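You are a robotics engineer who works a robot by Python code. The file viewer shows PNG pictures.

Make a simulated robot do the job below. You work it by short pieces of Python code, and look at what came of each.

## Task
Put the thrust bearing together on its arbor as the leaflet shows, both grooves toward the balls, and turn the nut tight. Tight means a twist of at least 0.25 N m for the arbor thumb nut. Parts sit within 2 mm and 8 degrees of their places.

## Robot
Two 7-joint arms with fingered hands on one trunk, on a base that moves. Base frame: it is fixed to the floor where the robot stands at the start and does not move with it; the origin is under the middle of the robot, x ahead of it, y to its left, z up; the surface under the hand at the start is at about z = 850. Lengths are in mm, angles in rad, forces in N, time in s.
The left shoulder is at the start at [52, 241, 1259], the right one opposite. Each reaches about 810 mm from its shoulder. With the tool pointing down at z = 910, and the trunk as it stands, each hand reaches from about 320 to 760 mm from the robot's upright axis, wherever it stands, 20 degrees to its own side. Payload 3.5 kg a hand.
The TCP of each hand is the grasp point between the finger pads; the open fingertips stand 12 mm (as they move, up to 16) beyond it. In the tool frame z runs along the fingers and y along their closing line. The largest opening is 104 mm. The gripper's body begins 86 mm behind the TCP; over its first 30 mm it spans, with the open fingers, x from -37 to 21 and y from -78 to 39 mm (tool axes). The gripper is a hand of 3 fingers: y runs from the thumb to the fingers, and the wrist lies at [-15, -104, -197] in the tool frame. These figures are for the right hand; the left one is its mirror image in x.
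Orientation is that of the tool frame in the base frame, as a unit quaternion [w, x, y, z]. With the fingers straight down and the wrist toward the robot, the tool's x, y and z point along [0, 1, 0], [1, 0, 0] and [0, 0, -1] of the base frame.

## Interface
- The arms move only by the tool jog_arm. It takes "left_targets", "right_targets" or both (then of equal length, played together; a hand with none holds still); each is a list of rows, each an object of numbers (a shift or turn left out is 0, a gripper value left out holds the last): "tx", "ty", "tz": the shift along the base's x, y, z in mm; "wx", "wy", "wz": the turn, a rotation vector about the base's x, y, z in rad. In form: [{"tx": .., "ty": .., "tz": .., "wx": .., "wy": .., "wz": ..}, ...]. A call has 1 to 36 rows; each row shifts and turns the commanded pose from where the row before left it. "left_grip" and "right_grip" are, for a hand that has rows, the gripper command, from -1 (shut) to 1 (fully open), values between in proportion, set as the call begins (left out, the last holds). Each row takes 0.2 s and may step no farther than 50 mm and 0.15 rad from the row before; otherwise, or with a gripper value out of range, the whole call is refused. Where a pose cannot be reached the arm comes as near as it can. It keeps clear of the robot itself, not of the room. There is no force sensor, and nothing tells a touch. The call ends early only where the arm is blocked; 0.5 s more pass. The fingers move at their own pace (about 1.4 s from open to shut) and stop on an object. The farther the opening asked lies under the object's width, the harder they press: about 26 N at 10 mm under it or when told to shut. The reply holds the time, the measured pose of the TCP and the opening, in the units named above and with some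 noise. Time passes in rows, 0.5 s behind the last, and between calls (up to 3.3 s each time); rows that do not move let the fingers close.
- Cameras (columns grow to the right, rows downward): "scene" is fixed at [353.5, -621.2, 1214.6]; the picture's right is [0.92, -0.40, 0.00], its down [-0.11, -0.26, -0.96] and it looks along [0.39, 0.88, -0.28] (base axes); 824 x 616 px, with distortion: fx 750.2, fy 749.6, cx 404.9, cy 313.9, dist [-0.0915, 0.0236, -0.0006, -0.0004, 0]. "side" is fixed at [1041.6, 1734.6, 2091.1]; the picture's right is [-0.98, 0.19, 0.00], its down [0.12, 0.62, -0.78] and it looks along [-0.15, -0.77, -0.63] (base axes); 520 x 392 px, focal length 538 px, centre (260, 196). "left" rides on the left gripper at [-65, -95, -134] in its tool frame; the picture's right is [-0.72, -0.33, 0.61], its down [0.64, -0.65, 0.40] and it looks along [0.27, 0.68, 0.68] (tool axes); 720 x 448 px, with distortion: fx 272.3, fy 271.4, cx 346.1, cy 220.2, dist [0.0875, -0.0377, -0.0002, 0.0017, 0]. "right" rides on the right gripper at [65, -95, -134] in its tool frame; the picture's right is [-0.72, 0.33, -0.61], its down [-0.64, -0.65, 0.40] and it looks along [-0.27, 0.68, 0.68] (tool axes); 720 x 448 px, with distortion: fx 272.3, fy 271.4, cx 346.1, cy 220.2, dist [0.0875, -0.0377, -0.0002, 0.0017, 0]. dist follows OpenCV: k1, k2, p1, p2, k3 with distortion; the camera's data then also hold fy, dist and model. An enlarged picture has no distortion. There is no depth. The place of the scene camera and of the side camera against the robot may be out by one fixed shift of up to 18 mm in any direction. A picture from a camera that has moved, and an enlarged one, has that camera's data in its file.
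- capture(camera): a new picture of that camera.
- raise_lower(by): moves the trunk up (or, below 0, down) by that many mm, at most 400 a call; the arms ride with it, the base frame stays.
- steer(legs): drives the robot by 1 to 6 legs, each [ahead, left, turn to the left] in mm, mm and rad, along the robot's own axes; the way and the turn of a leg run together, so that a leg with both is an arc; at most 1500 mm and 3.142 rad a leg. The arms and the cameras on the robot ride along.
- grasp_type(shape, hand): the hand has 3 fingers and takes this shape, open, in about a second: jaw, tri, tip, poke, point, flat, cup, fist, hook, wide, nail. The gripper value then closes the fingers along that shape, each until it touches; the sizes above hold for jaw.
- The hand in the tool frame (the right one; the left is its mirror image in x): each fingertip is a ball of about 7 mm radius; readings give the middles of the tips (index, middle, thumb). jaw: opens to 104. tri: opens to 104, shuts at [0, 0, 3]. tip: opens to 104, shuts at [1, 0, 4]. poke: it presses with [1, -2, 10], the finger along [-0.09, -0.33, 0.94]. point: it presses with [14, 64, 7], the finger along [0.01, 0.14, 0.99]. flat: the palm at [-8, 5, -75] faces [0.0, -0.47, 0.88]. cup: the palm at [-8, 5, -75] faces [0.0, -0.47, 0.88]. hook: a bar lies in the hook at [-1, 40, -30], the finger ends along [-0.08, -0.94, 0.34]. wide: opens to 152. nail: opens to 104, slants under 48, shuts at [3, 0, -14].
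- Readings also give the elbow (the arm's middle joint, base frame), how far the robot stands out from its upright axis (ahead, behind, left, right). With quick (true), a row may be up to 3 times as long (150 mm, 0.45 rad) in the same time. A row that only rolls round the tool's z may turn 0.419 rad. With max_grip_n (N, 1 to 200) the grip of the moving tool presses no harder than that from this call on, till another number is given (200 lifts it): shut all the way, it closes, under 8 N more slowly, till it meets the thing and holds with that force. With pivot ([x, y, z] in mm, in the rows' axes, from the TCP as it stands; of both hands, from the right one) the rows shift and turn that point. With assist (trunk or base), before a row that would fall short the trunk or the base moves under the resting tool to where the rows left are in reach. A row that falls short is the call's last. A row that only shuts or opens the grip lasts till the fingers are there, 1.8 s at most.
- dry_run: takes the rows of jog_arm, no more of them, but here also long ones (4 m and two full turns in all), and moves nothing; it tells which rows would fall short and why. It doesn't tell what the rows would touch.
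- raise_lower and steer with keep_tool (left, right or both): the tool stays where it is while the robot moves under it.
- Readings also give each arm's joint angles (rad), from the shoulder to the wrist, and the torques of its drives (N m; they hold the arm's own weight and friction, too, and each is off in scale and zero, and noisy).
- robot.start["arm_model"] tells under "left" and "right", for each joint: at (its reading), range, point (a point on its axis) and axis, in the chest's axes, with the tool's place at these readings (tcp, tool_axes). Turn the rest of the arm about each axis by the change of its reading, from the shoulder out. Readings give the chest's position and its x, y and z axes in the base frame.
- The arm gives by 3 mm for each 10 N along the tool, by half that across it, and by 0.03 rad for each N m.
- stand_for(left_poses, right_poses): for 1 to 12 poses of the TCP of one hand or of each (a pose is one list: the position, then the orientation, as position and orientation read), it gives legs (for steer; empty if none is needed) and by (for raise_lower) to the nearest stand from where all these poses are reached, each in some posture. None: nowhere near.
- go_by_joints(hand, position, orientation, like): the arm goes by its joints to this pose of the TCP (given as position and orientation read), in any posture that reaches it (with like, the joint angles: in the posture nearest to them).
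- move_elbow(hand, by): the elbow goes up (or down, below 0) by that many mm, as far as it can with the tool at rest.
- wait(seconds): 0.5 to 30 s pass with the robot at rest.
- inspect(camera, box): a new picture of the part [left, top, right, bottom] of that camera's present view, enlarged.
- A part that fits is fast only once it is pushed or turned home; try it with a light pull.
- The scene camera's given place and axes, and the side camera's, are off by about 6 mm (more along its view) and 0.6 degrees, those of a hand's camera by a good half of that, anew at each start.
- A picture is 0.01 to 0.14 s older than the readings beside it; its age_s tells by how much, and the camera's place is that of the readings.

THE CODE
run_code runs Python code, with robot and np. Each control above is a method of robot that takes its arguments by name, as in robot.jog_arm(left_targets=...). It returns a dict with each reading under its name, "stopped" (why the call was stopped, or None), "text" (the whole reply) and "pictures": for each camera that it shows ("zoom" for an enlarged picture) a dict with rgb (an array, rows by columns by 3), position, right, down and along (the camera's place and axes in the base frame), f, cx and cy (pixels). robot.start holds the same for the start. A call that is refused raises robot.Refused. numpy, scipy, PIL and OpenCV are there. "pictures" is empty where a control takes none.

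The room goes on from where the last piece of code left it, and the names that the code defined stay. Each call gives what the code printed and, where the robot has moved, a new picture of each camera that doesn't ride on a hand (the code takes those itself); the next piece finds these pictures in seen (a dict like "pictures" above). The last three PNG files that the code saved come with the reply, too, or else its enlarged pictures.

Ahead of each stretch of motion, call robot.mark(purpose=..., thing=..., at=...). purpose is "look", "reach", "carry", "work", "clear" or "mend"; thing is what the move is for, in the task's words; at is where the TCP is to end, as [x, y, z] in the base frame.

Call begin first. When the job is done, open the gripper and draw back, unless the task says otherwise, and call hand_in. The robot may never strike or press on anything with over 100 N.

Request:
begin()

```text
The code runs in /workdir/runs/start0.
t: 0.0
left_position: [443.9, 162.0, 1019.5]
left_orientation: [0.0, 0.707, 0.707, 0.0]
left_grip_width: 103.6
left_shape: jaw
left_fingertips: [[-5.7, 57.5, 3.7], [11.2, 58.6, 3.9], [0.3, -59.6, 1.9]]
left_joint angles: [0.492, 0.099, -0.304, 2.269, 0.023, -2.009, 0.328]
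left_joint torques: [9.11, -1.37, 0.92, 2.66, -0.14, 0.54, -0.06]
left_elbow: [197.0, 261.3, 994.6]
right_position: [459.6, -222.9, 1022.5]
right_orientation: [0.0, 0.708, 0.707, 0.0]
right_grip_width: 103.6
right_shape: jaw
right_fingertips: [[7.0, 57.5, 2.9], [-10.6, 60.4, 3.6], [-0.2, -59.2, 2.8]]
right_joint angles: [0.503, 0.239, -0.15, 2.232, 0.211, -1.955, 0.284]
right_joint torques: [7.38, 1.48, 2.25, 3.05, -0.14, 0.83, -0.01]
right_elbow: [196.7, -307.6, 1000.5]
trunk travel left (down, up): [-355.0, 400.0]
robot x, y, heading: [1.3, 1.9, 0.001]
stands out: [537.0, 240.0, 321.0, 366.0]
chest position: [32.1, -1.1, 1260.2]
chest axes: [[0.9961, 0.0, -0.0879], [0.0, 1.0, 0.0], [0.0879, 0.0, 0.9961]]
at 0 s; pictures: scene, side
```

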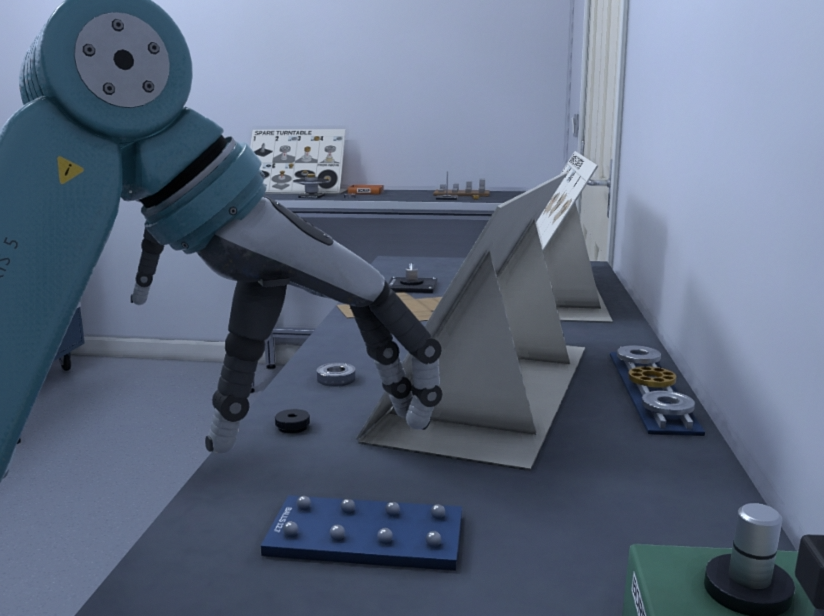

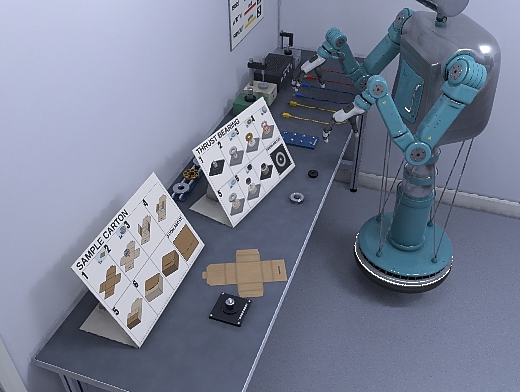

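```python
import numpy as np, cv2
from PIL import Image
print(robot.start.keys())
print(robot.start['arm_model'])
for k,v in robot.start['pictures'].items():
    print(k,{a:b for a,b in v.items() if a!='rgb'})
r=robot.inspect(camera='side',box=[185,90,305,230])
print(r['text'])
l=robot.capture(camera='left')
rr=robot.capture(camera='right')
Image.fromarray(r['pictures']['zoom']['rgb']).save('z.png')
Image.fromarray(l['pictures']['left']['rgb']).save('l.png')
Image.fromarray(rr['pictures']['right']['rgb']).save('r.png')
print({a:b for a,b in l['pictures']['left'].items() if a!='rgb'})
```

```text
dict_keys(['stopped', 'text', 't', 'left_position', 'left_orientation', 'left_grip_width', 'left_shape', 'left_fingertips', 'left_joint angles', 'left_joint torques', 'left_elbow', 'right_position', 'right_orientation', 'right_grip_width', 'right_shape', 'right_fingertips', 'right_joint angles', 'right_joint torques', 'right_elbow', 'trunk travel left (down, up)', 'robot x, y, heading', 'stands out', 'chest position', 'chest axes', 'pictures', 'arm_model'])
{'left': {'at': [0.49183, 0.09896, -0.30404, 2.26893, 0.02199, -2.0087, 0.32795], 'range': [[-1.15192, 2.96706], [-0.40143, 2.56563], [-2.56563, 2.56563], [0.03491, 2.51327], [-2.86234, 2.86234], [-2.00713, 2.00713], [-3.00197, 3.00197]], 'point': [[20.0, 173.5, 0.0], [20.0, 240.5, 0.0], [62.5, 249.5, -79.4], [186.3, 261.8, -252.4], [243.9, 232.4, -184.6], [310.7, 177.2, -16.3], [347.5, 177.2, -57.2]], 'axis': [[0.0, -1.0, 0.0], [0.8815, 0.0, 0.4723], [-0.4699, -0.0988, 0.8771], [-0.2194, -0.9495, -0.2245], [-0.3529, 0.2918, -0.889], [-0.2393, -0.9467, -0.2157], [-0.6696, 0.0, 0.7427]], 'slides': [False, False, False, False, False, False, False], 'tcp': [432.0, 162.1, -203.6], 'tool_axes': [[0.0, 1.0, 0.0], [0.9961, 0.0, 0.0878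], [0.0878, 0.0, -0.9961]]}, 'right': {'at': [0.50335, 0.23928, -0.15027, 2.23175, 0.21101, -1.95529, 0.28431], 'range': [[-1.15192, 2.96706], [-0.40143, 2.56563], [-2.56563, 2.56563], [0.03491, 2.51327], [-2.86234, 2.86234], [-2.00713, 2.00713], [-3.00197, 3.00197]], 'point': [[20.0, -173.5, 0.0], [20.0, -240.5, 0.0], [62.4, -262.0, -77.0], [186.7, -307.8, -243.9], [249.4, -287.4, -177.4], [327.0, -238.2, -11.9], [363.8, -238.2, -52.7]], 'axis': [[0.0, -1.0, 0.0], [-0.876, 0.0, -0.4824], [0.4686, -0.237, -0.851], [0.0181, -0.9606, 0.2775], [0.4096, 0.2602, 0.8743], [0.2087, -0.9598, 0.1879], [0.6696, 0.0002, -0.7428]], 'slides': [False, False, False, False, False, False, False], 'tcp': [448.3, -223.1, -199.2], 'tool_axes': [[-0.0004, 1.0, -0.0001], [0.9961, 0.0004, 0.0877], [0.0877, -0.0001, -0.9961]]}}
scene {'position': array([ 353.5, -621.2, 1214.6]), 'right': array([ 0.9154, -0.4026,  0.    ]), 'down': array([-0.113 , -0.257 , -0.9598]), 'along': array([ 0.3864,  0.8786, -0.2808]), 'f': 750.2, 'cx': 404.9, 'cy': 313.9, 'fy': 749.6, 'dist': array([-0.0915,  0.0236, -0.0006, -0.0004,  0.    ]), 'model': 'radial', 'age_s': 0.093}
right {'position': array([ 366.9, -158. , 1156.3]), 'right': array([ 0.3275, -0.7181,  0.6141]), 'down': array([-0.6529, -0.6418, -0.4022]), 'along': array([ 0.6829, -0.2692, -0.6791]), 'f': 272.3, 'cx': 346.1, 'cy': 220.2, 'fy': 271.4, 'dist': array([ 0.0875, -0.0377, -0.0002,  0.0017,  0.    ]), 'model': 'radial', 'age_s': 0.071}
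left {'position': array([ 350.8,   97.8, 1153.3]), 'right': array([-0.3265, -0.7196, -0.6129]), 'down': array([-0.6522,  0.6408, -0.405 ]), 'along': array([ 0.6842,  0.2674, -0.6785]), 'f': 272.3, 'cx': 346.1, 'cy': 220.2, 'fy': 271.4, 'dist': array([ 0.0875, -0.0377, -0.0002,  0.0017,  0.    ]), 'model': 'radial', 'age_s': 0.086}
side {'position': array([1041.6, 1734.6, 2091.1]), 'right': array([-0.9822,  0.188 ,  0.    ]), 'down': array([ 0.1179,  0.6157, -0.7791]), 'along': array([-0.1465, -0.7652, -0.6269]), 'f': 538.5, 'cx': 260.0, 'cy': 196.0, 'age_s': 0.084}
2.80 times; it has an f, cx and cy of its own
{'position': array([ 350.8,   97.8, 1153.3]), 'right': array([-0.3265, -0.7196, -0.6129]), 'down': array([-0.6522,  0.6408, -0.405 ]), 'along': array([ 0.6842,  0.2674, -0.6785]), 'f': 272.3, 'cx': 346.1, 'cy': 220.2, 'fy': 271.4, 'dist': array([ 0.0875, -0.0377, -0.0002,  0.0017,  0.    ]), 'model': 'radial', 'age_s': 0.086}
at 0 s; pictures: z.png, l.png, r.png
```

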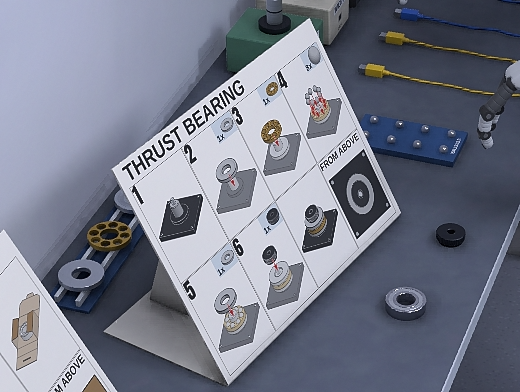

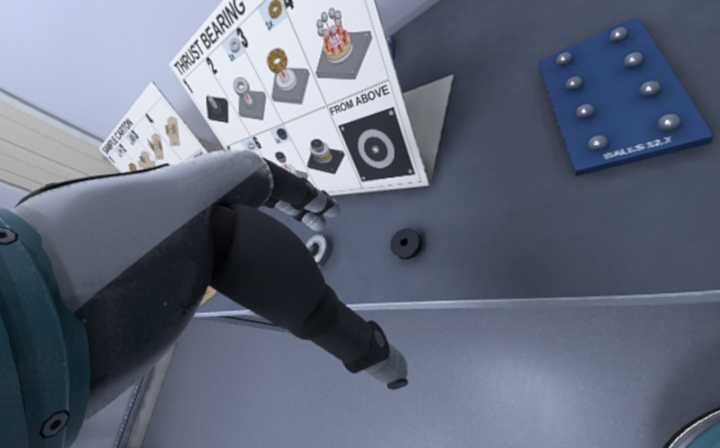

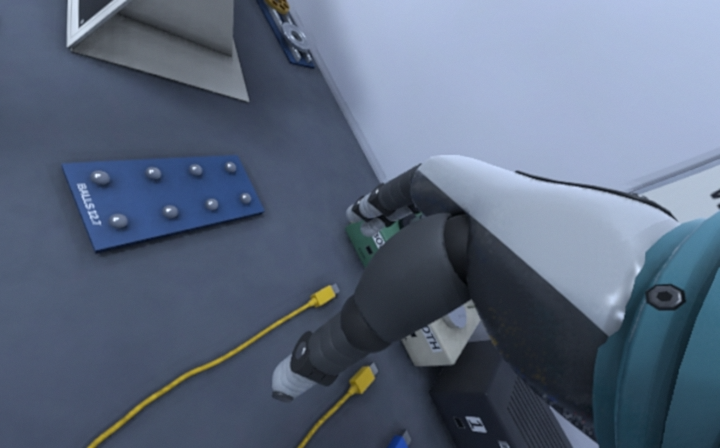

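```python
def zoom(cam,box,name=None,scale=1):
    r=robot.inspect(camera=cam,box=box)
    p=r['pictures']['zoom']
    im=Image.fromarray(p['rgb'])
    if scale!=1: im=im.resize((int(im.width*scale),int(im.height*scale)),Image.LANCZOS)
    if name: im.save(name)
    return p
p=zoom('side',[192,112,262,172],'a.png',2)
p=zoom('side',[210,152,280,222],'b.png',2)
p=zoom('left',[190,0,400,130],'c.png',1.5)
```

```text
at 0 s; pictures: a.png, b.png, c.png
```

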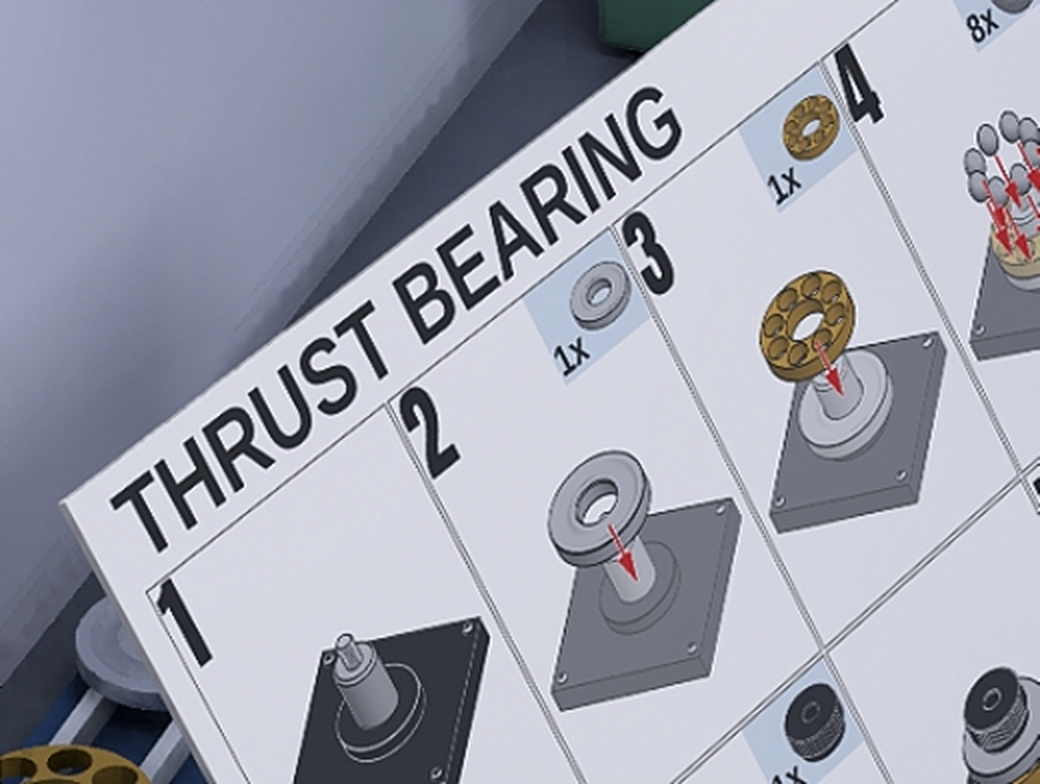

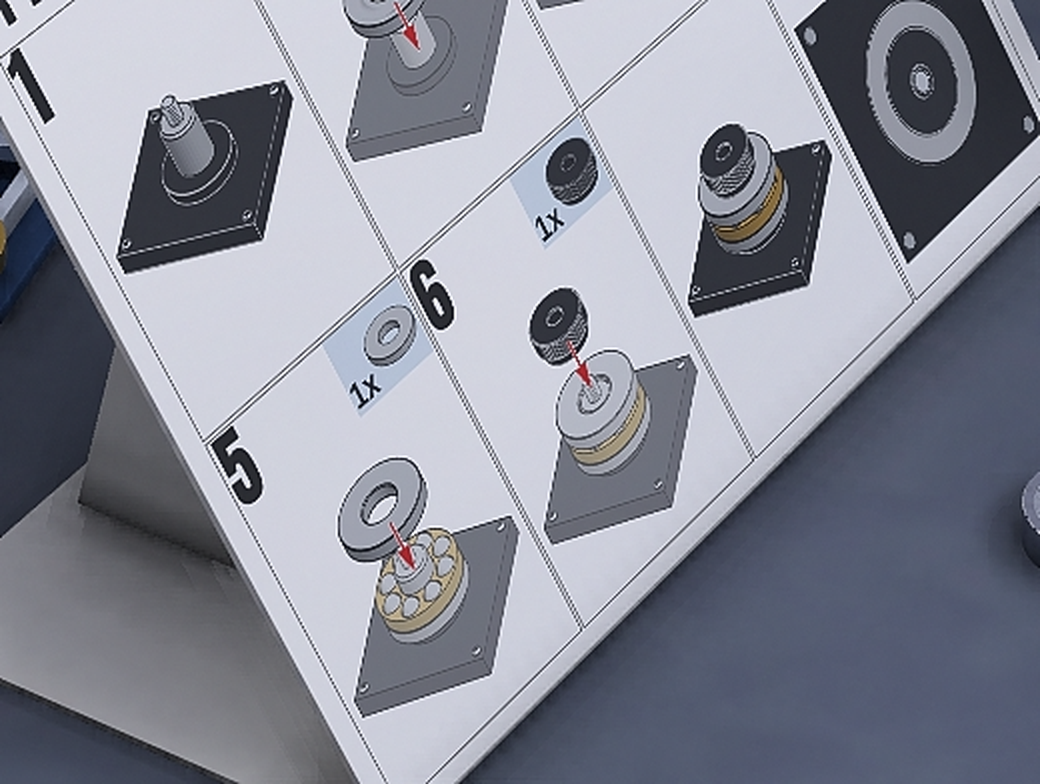

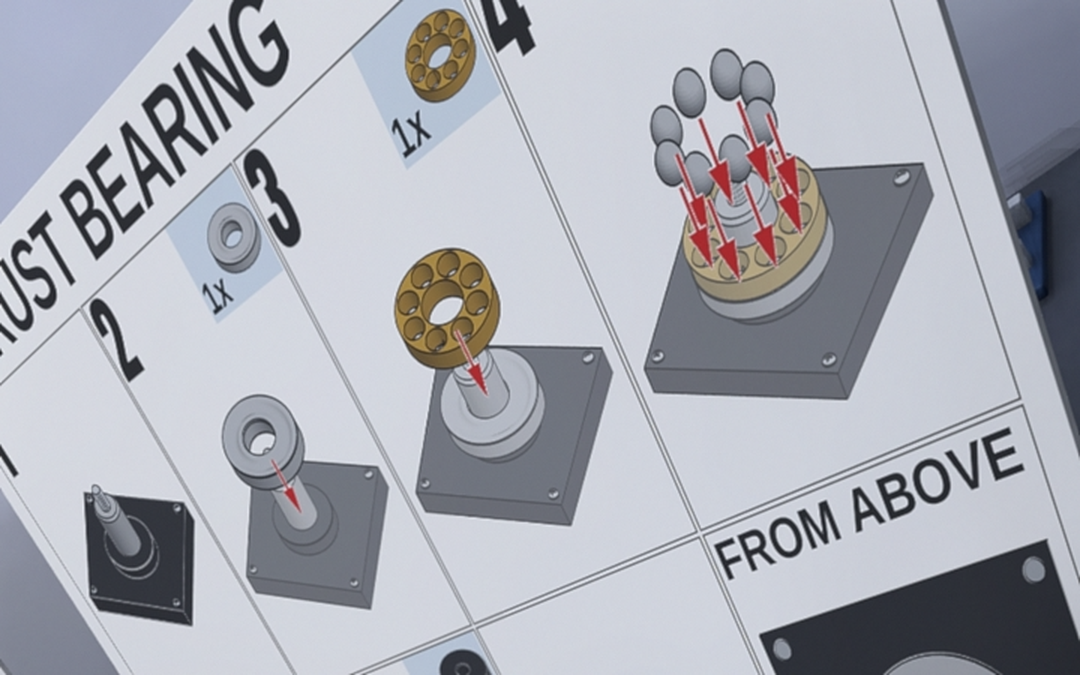

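```python
p=zoom('scene',[590,330,730,440],'a.png',1.3)
p=zoom('scene',[255,345,395,450],'b.png',1.3)
p=zoom('scene',[350,235,470,325],'c.png',1.3)
```

```text
at 0 s; pictures: a.png, b.png, c.png
```

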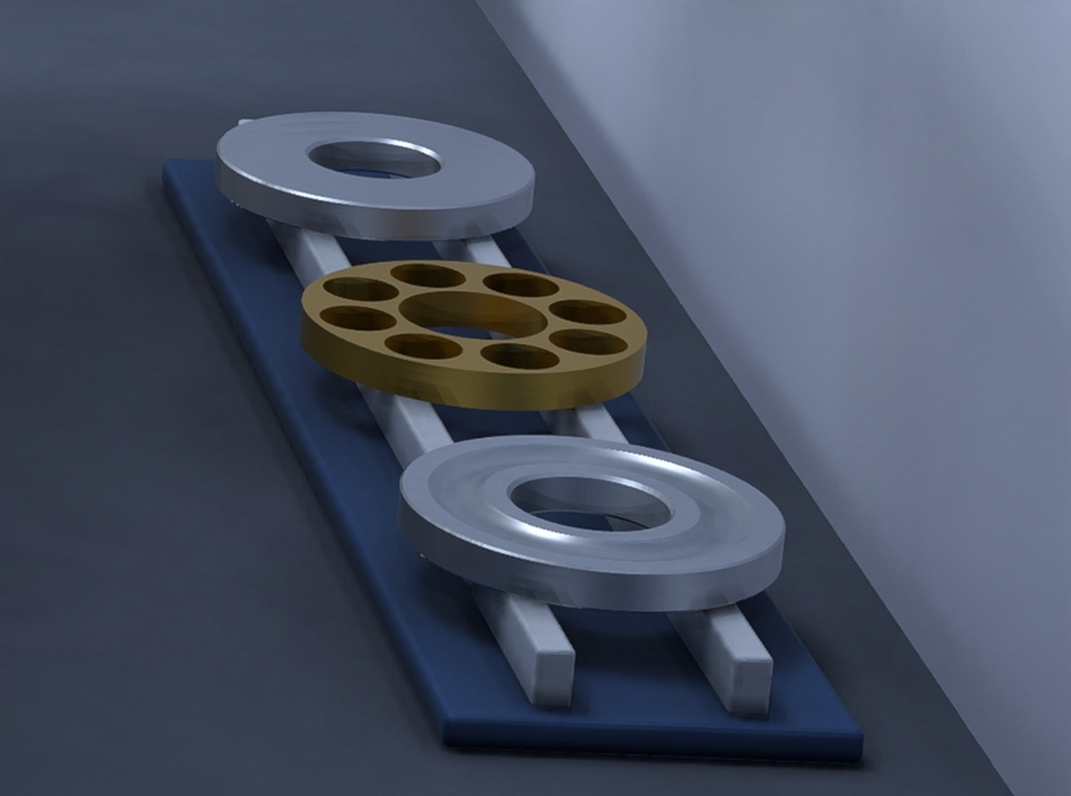

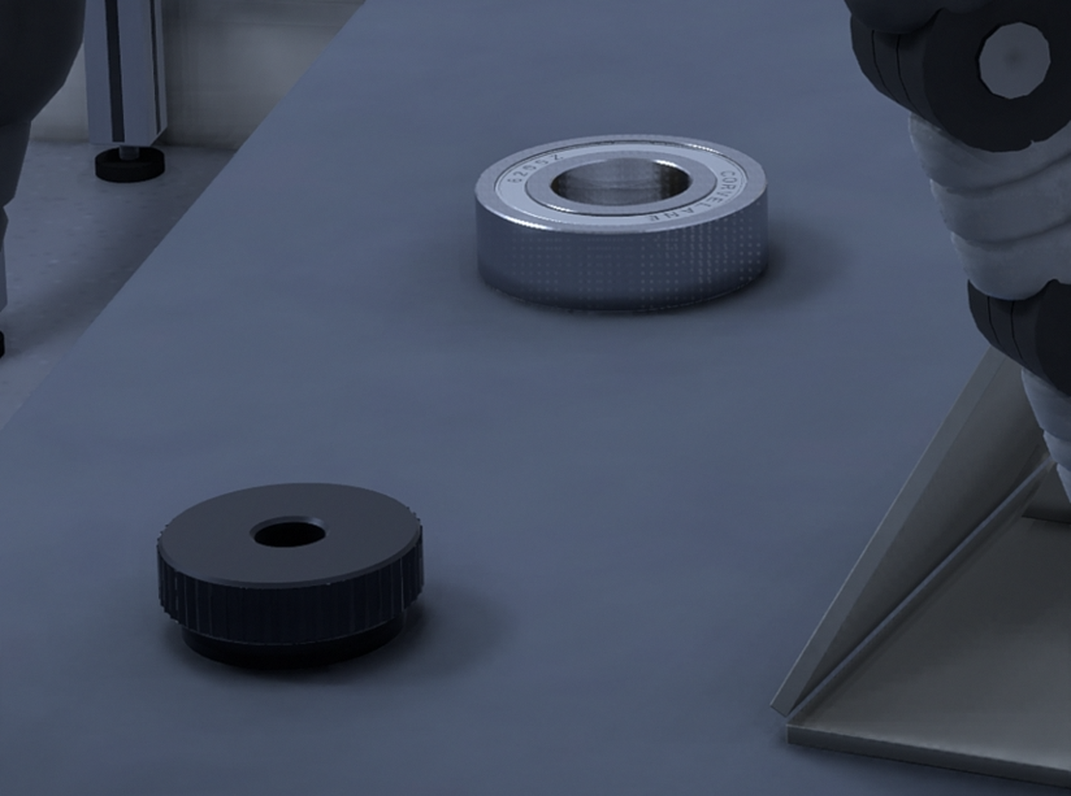

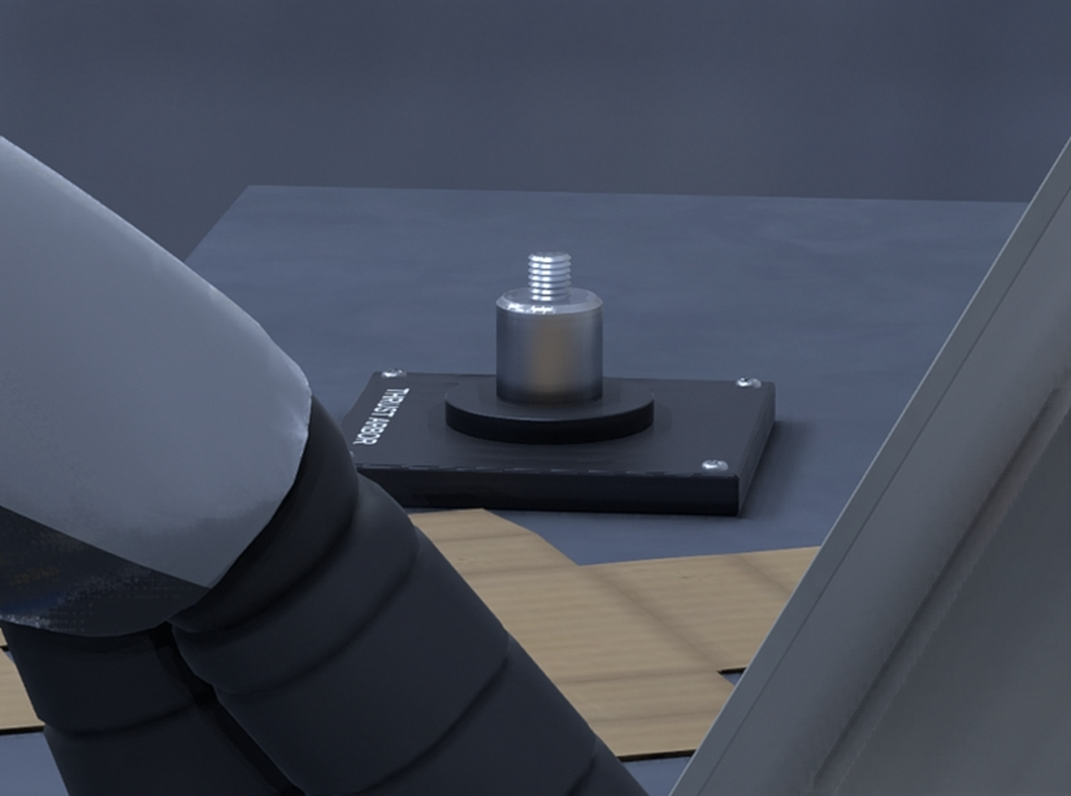

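```python
p=zoom('side',[160,150,220,210],'a.png',2)
p=zoom('side',[275,160,335,210],'b.png',2)
p=zoom('side',[195,275,265,335],'c.png',2)
```

```text
at 0 s; pictures: a.png, b.png, c.png
```

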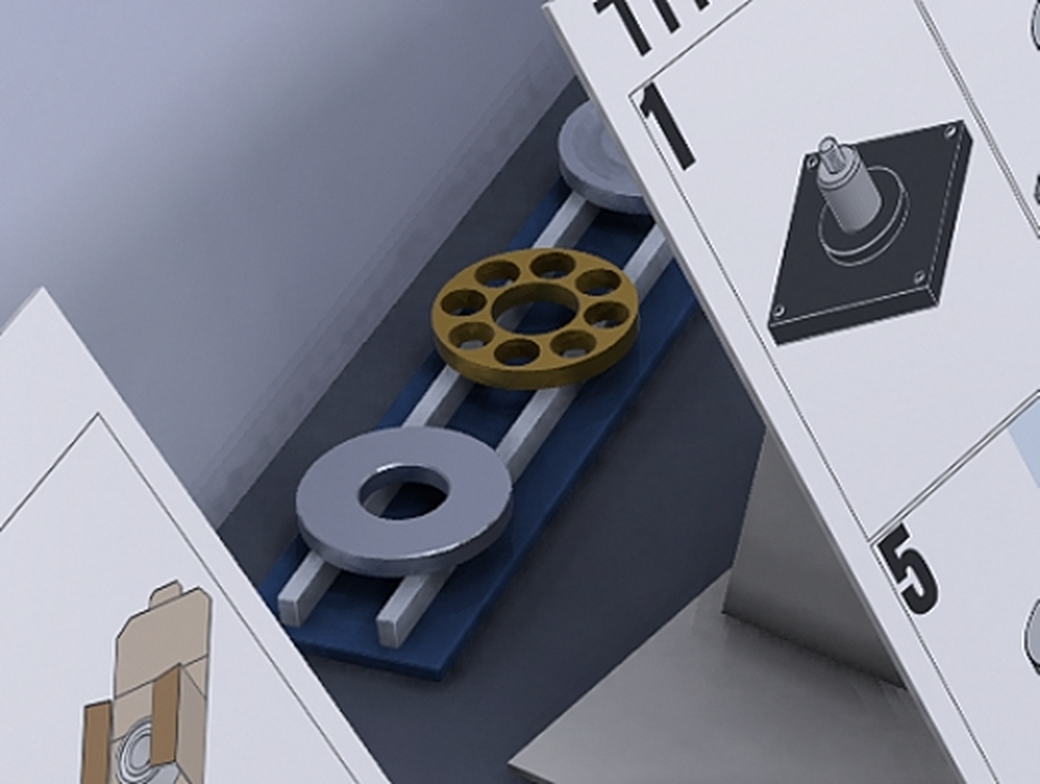

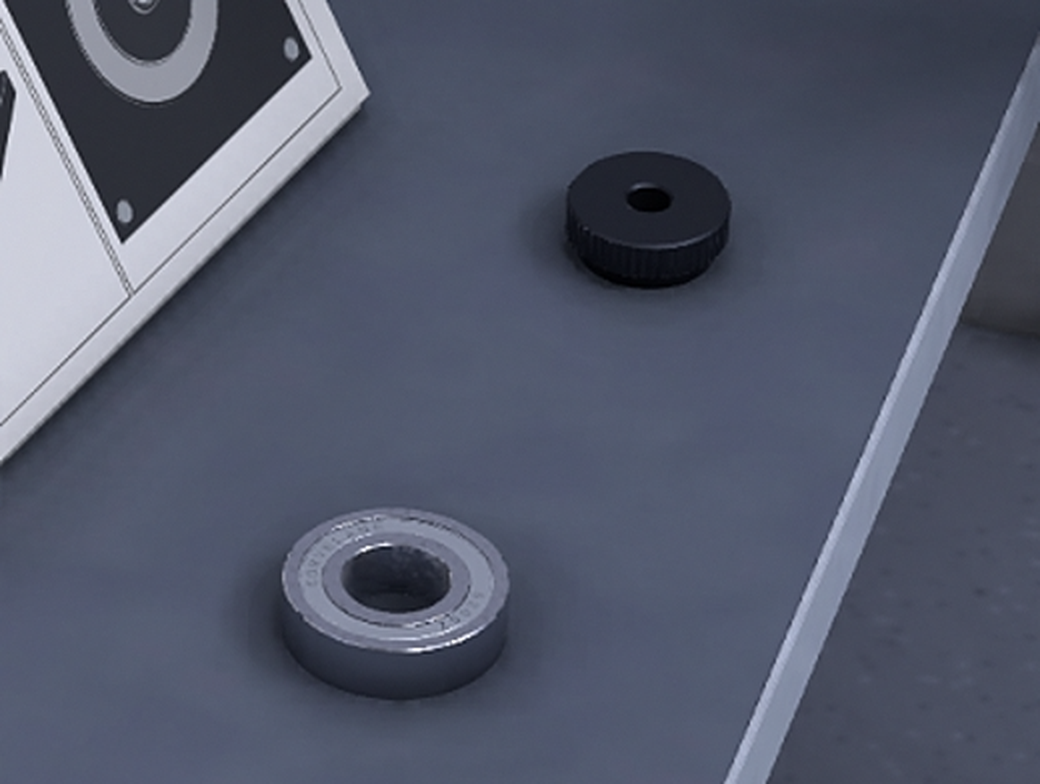

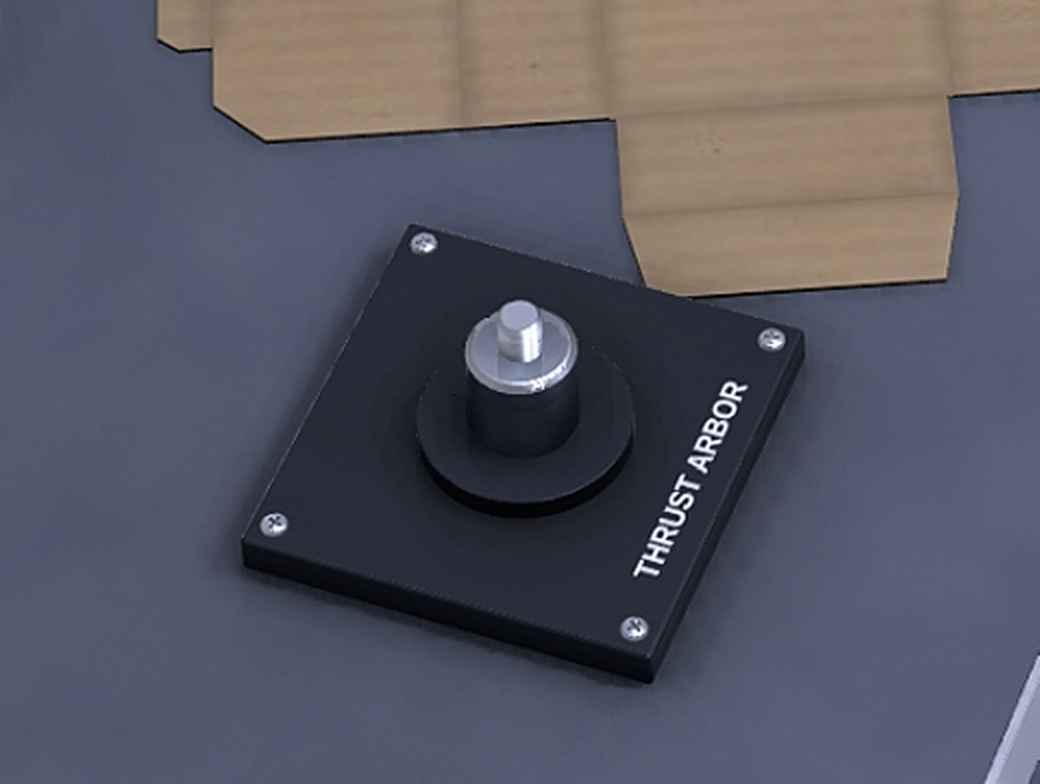

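```python
from scipy.spatial.transform import Rotation as Rot
from scipy.optimize import least_squares
def camR(p): return np.stack([p['right'],p['down'],p['along']],1)
def ray(p,u,v,s=1.0):
    # s: scale of the shown picture
    u=(u+0.5)/s-0.5; v=(v+0.5)/s-0.5
    fy=p.get('fy',p['f'])
    if p.get('dist') is not None:
        K=np.array([[p['f'],0,p['cx']],[0,fy,p['cy']],[0,0,1.]])
        x,y=cv2.undistortPoints(np.array([[[u,v]]],float),K,np.array(p['dist'],float))[0,0]
    else: x,y=(u-p['cx'])/p['f'],(v-p['cy'])/fy
    d=camR(p)@np.array([x,y,1.]); return np.array(p['position'],float),d/np.linalg.norm(d)
def proj(p,X,s=1.0):
    X=np.atleast_2d(X).astype(float); c=np.linalg.solve(camR(p),(X-p['position']).T).T
    x=c[:,0]/c[:,2]; y=c[:,1]/c[:,2]
    if p.get('dist') is not None:
        k1,k2,p1,p2,k3=p['dist']; r2=x*x+y*y; a=1+k1*r2+k2*r2**2+k3*r2**3
        x,y=x*a+2*p1*x*y+p2*(r2+2*x*x), y*a+p1*(r2+2*y*y)+2*p2*x*y
    uv=np.stack([p['f']*x+p['cx'],p.get('fy',p['f'])*y+p['cy']],1)
    return (uv+0.5)*s-0.5
def onz(r,z): o,d=r; return o+d*(z-o[2])/d[2]
def tri(*rs):
    A=np.zeros((3,3));b=np.zeros(3)
    for o,d in rs:
        M=np.eye(3)-np.outer(d,d);A+=M;b+=M@o
    X=np.linalg.solve(A,b)
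    return X,[round(float(np.linalg.norm(np.cross(X-o,d))),2) for o,d in rs]
np.set_printoptions(precision=2,suppress=True,linewidth=160)
sc_rack=zoom('scene',[590,330,730,440]); sc_nut=zoom('scene',[255,345,395,450]); sc_arb=zoom('scene',[350,235,470,325])
sd_rack=zoom('side',[160,150,220,210]); sd_nut=zoom('side',[275,160,335,210]); sd_arb=zoom('side',[195,275,265,335])
print({a:b for a,b in sc_rack.items() if a!='rgb'})
print('far washer',tri(ray(sc_rack,375,159,1.3),ray(sd_rack,404,492,2)))
print('cage',tri(ray(sc_rack,473,315,1.3),ray(sd_rack,536,308,2)))
print('rack corner',tri(ray(sc_rack,165,160,1.3),ray(sd_rack,441,667,2)))
print('nut',tri(ray(sc_nut,289,531,1.3),ray(sd_nut,649,197,2)))
print('brg',tri(ray(sc_nut,621,181,1.3),ray(sd_nut,396,577,2)))
print('arbor top',tri(ray(sc_arb,549,257,1.3),ray(sd_arb,519,315,2)))
print('screws',tri(ray(sc_arb,714,465,1.3),ray(sd_arb,424,242,2)),tri(ray(sc_arb,748,382,1.3),ray(sd_arb,273,524,2)),tri(ray(sc_arb,393,373,1.3),ray(sd_arb,634,628,2)))
print('plate bottom corner',tri(ray(sc_arb,774,420,1.3),ray(sd_arb,244,568,2)))
p=zoom('scene',[250,470,480,590],'a.png',1.3); sc_ball=p
p=zoom('side',[275,120,325,160],'b.png',2); sd_ball=p
p=zoom('right',[50,130,280,270],'c.png',1.5); r_ball=p
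```

```text
{'position': array([ 353.5, -621.2, 1214.6]), 'right': array([ 0.92, -0.4 ,  0.  ]), 'down': array([-0.11, -0.26, -0.96]), 'along': array([ 0.39,  0.88, -0.28]), 'f': 4083.2, 'cx': -997.9, 'cy': -88.3, 'age_s': 0.093}
far washer (array([1036.52,  139.02,  872.84]), [5.02, 5.02])
cage (array([991.98,  61.43, 874.77]), [4.84, 4.84])
rack corner (array([1032.88,  196.26,  854.71]), [5.61, 5.61])
nut (array([539.38, 140.19, 870.33]), [9.9, 9.9])
brg (array([634.11, 267.05, 867.32]), [9.95, 9.95])
arbor top (array([943.37, 710.69, 889.53]), [9.7, 9.7])
screws (array([958.03, 654.01, 852.9 ]), [9.42, 9.42]) (array([1001.58,  726.64,  851.22]), [9.44, 9.44]) (array([929.17, 770.  , 851.34]), [10.63, 10.63])
plate bottom corner (array([1009.19,  728.9 ,  840.77]), [9.76, 9.76])
at 0 s; pictures: a.png, b.png, c.png
```

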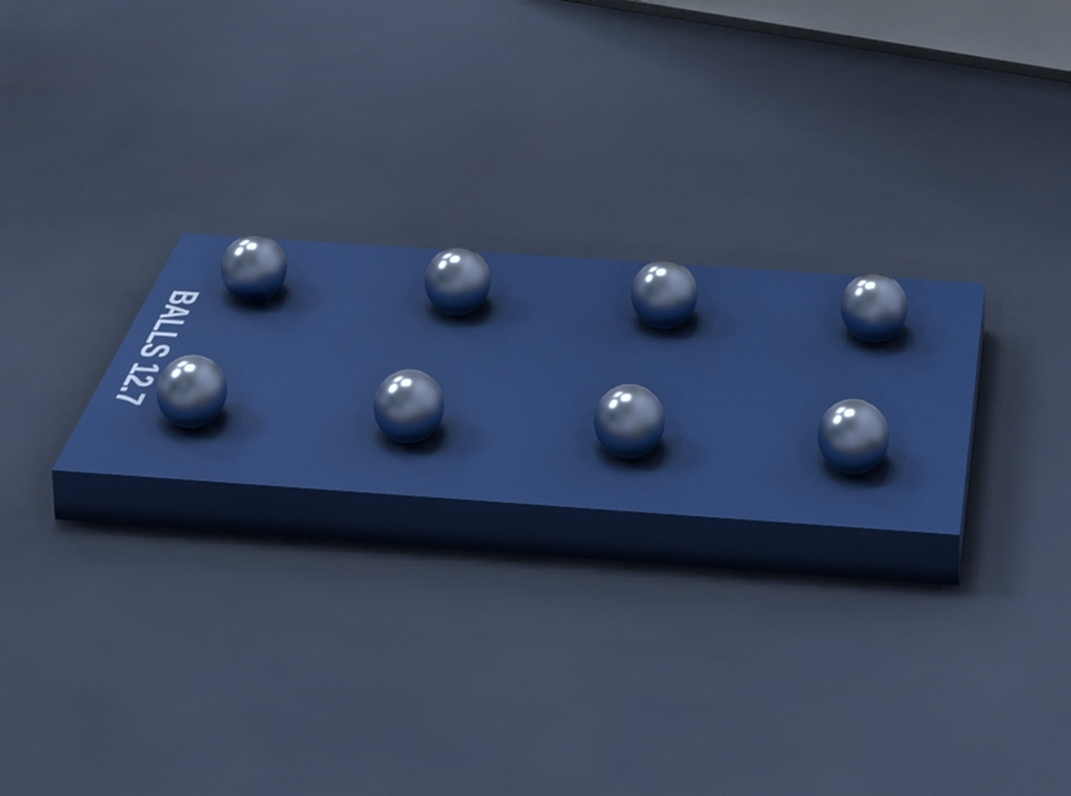

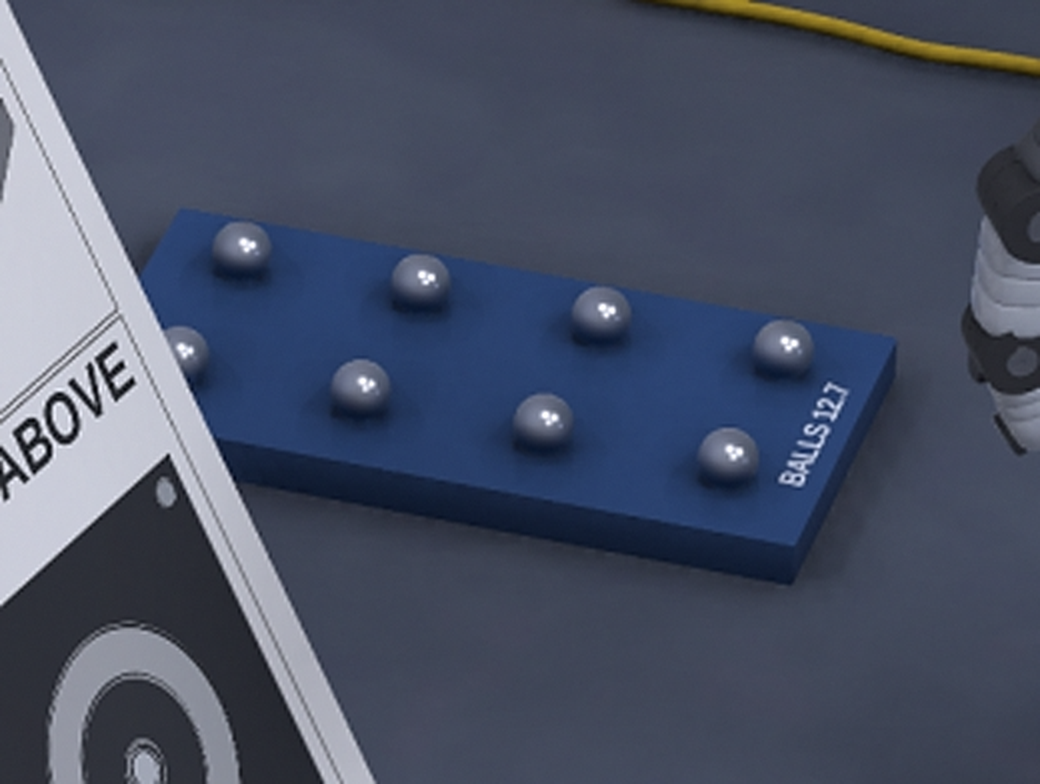

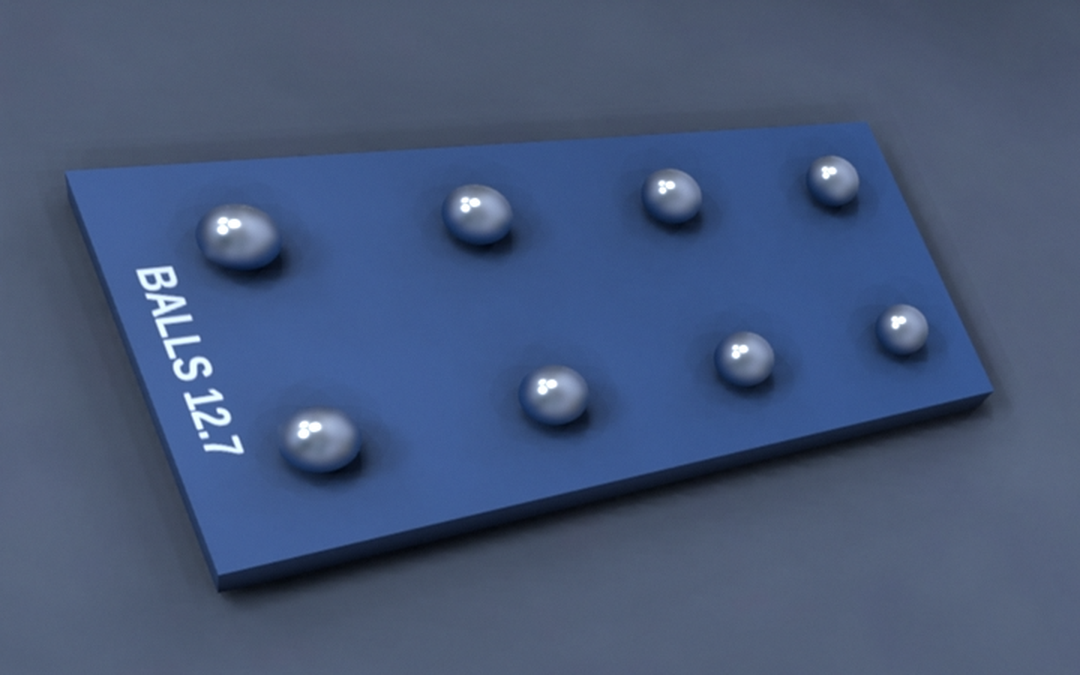

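```python
l_ball=zoom('left',[520,10,720,185],'a.png',1.5)
l_nut=zoom('left',[290,170,450,290],'b.png',1.5)
r_rack=zoom('right',[200,0,360,110],'c.png',1.5)
```

```text
at 0 s; pictures: a.png, b.png, c.png
```

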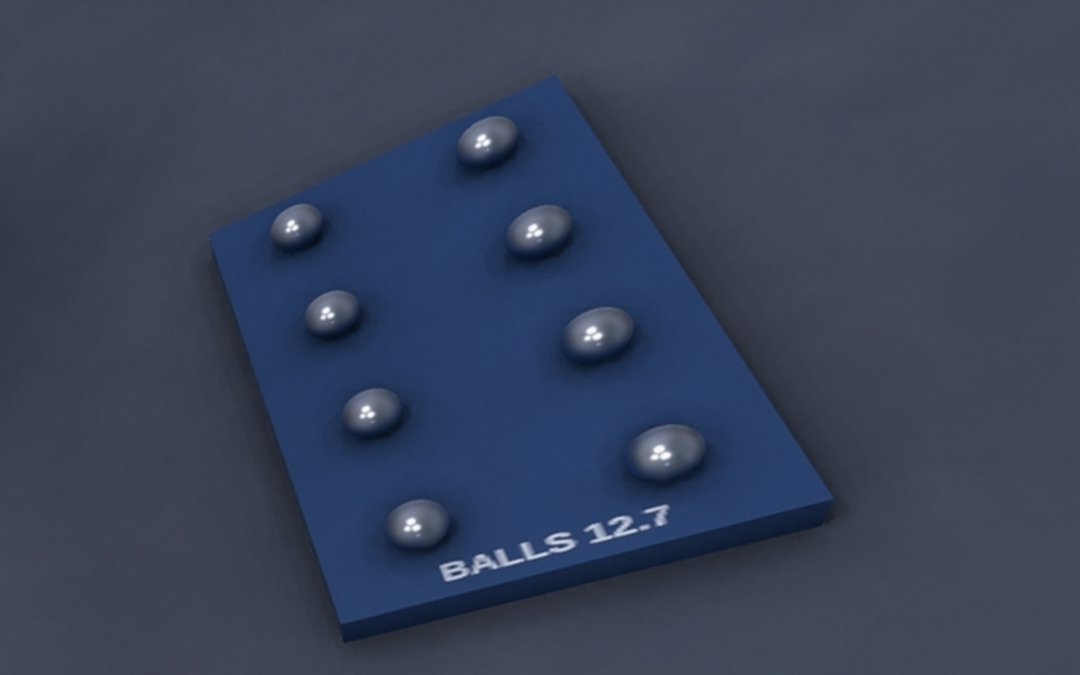

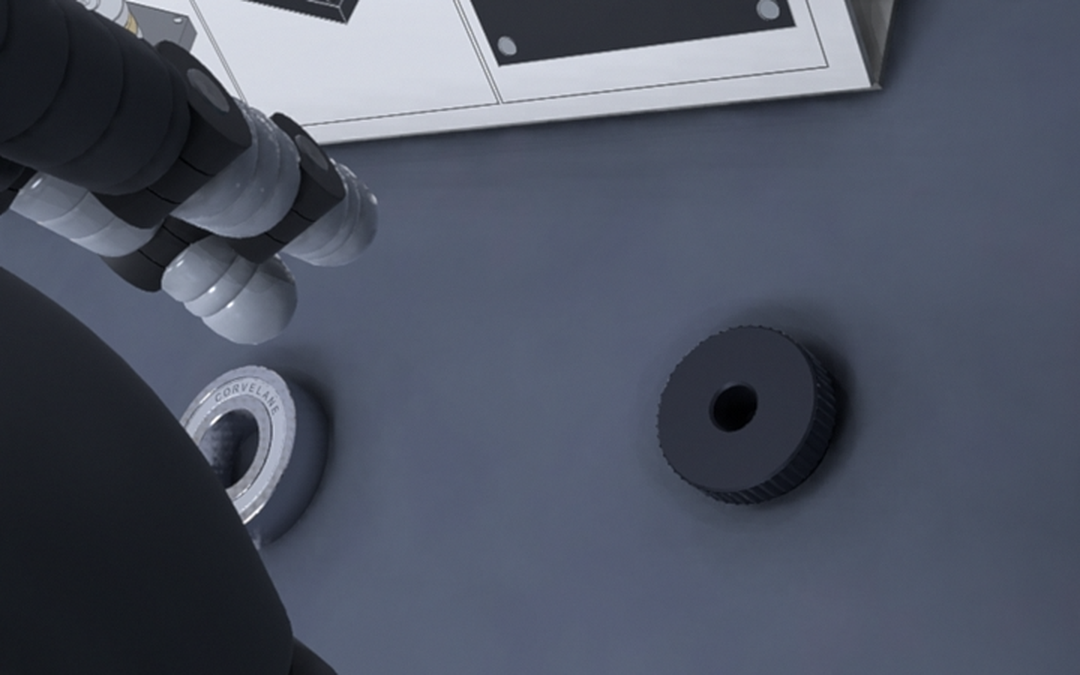

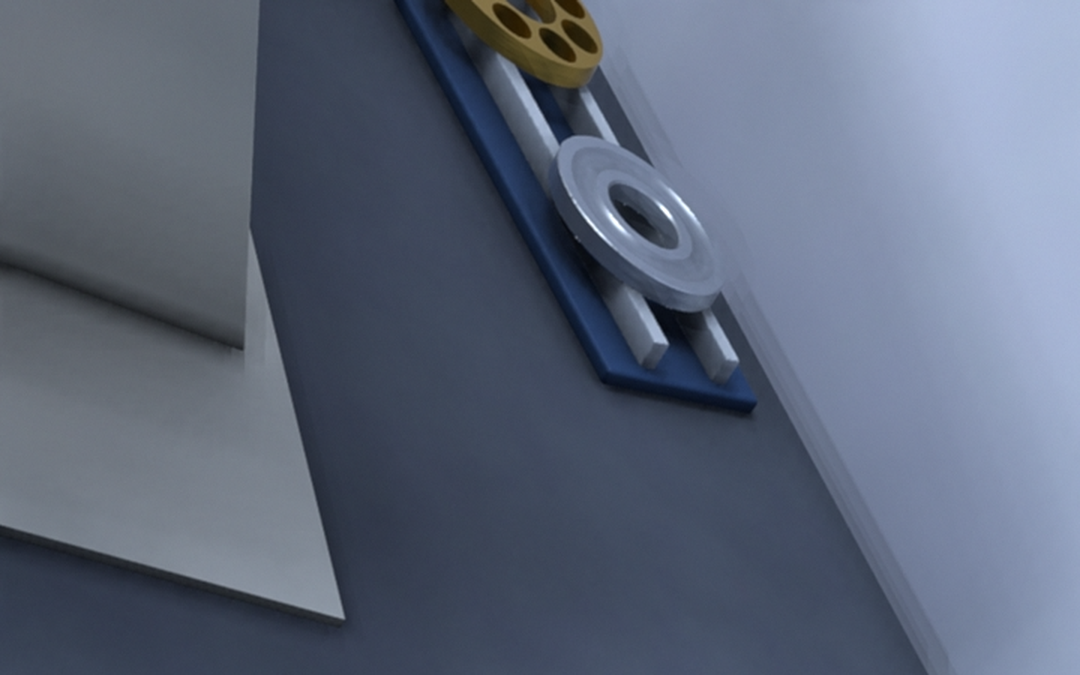

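```python
sc_leaf=zoom('scene',[330,140,650,480],'a.png',1.5)
sd_leaf=zoom('side',[150,80,350,240],'b.png',2)
sc_tip=zoom('scene',[190,330,460,470],'c.png',1.3)
```

```text
at 0 s; pictures: a.png, b.png, c.png
```

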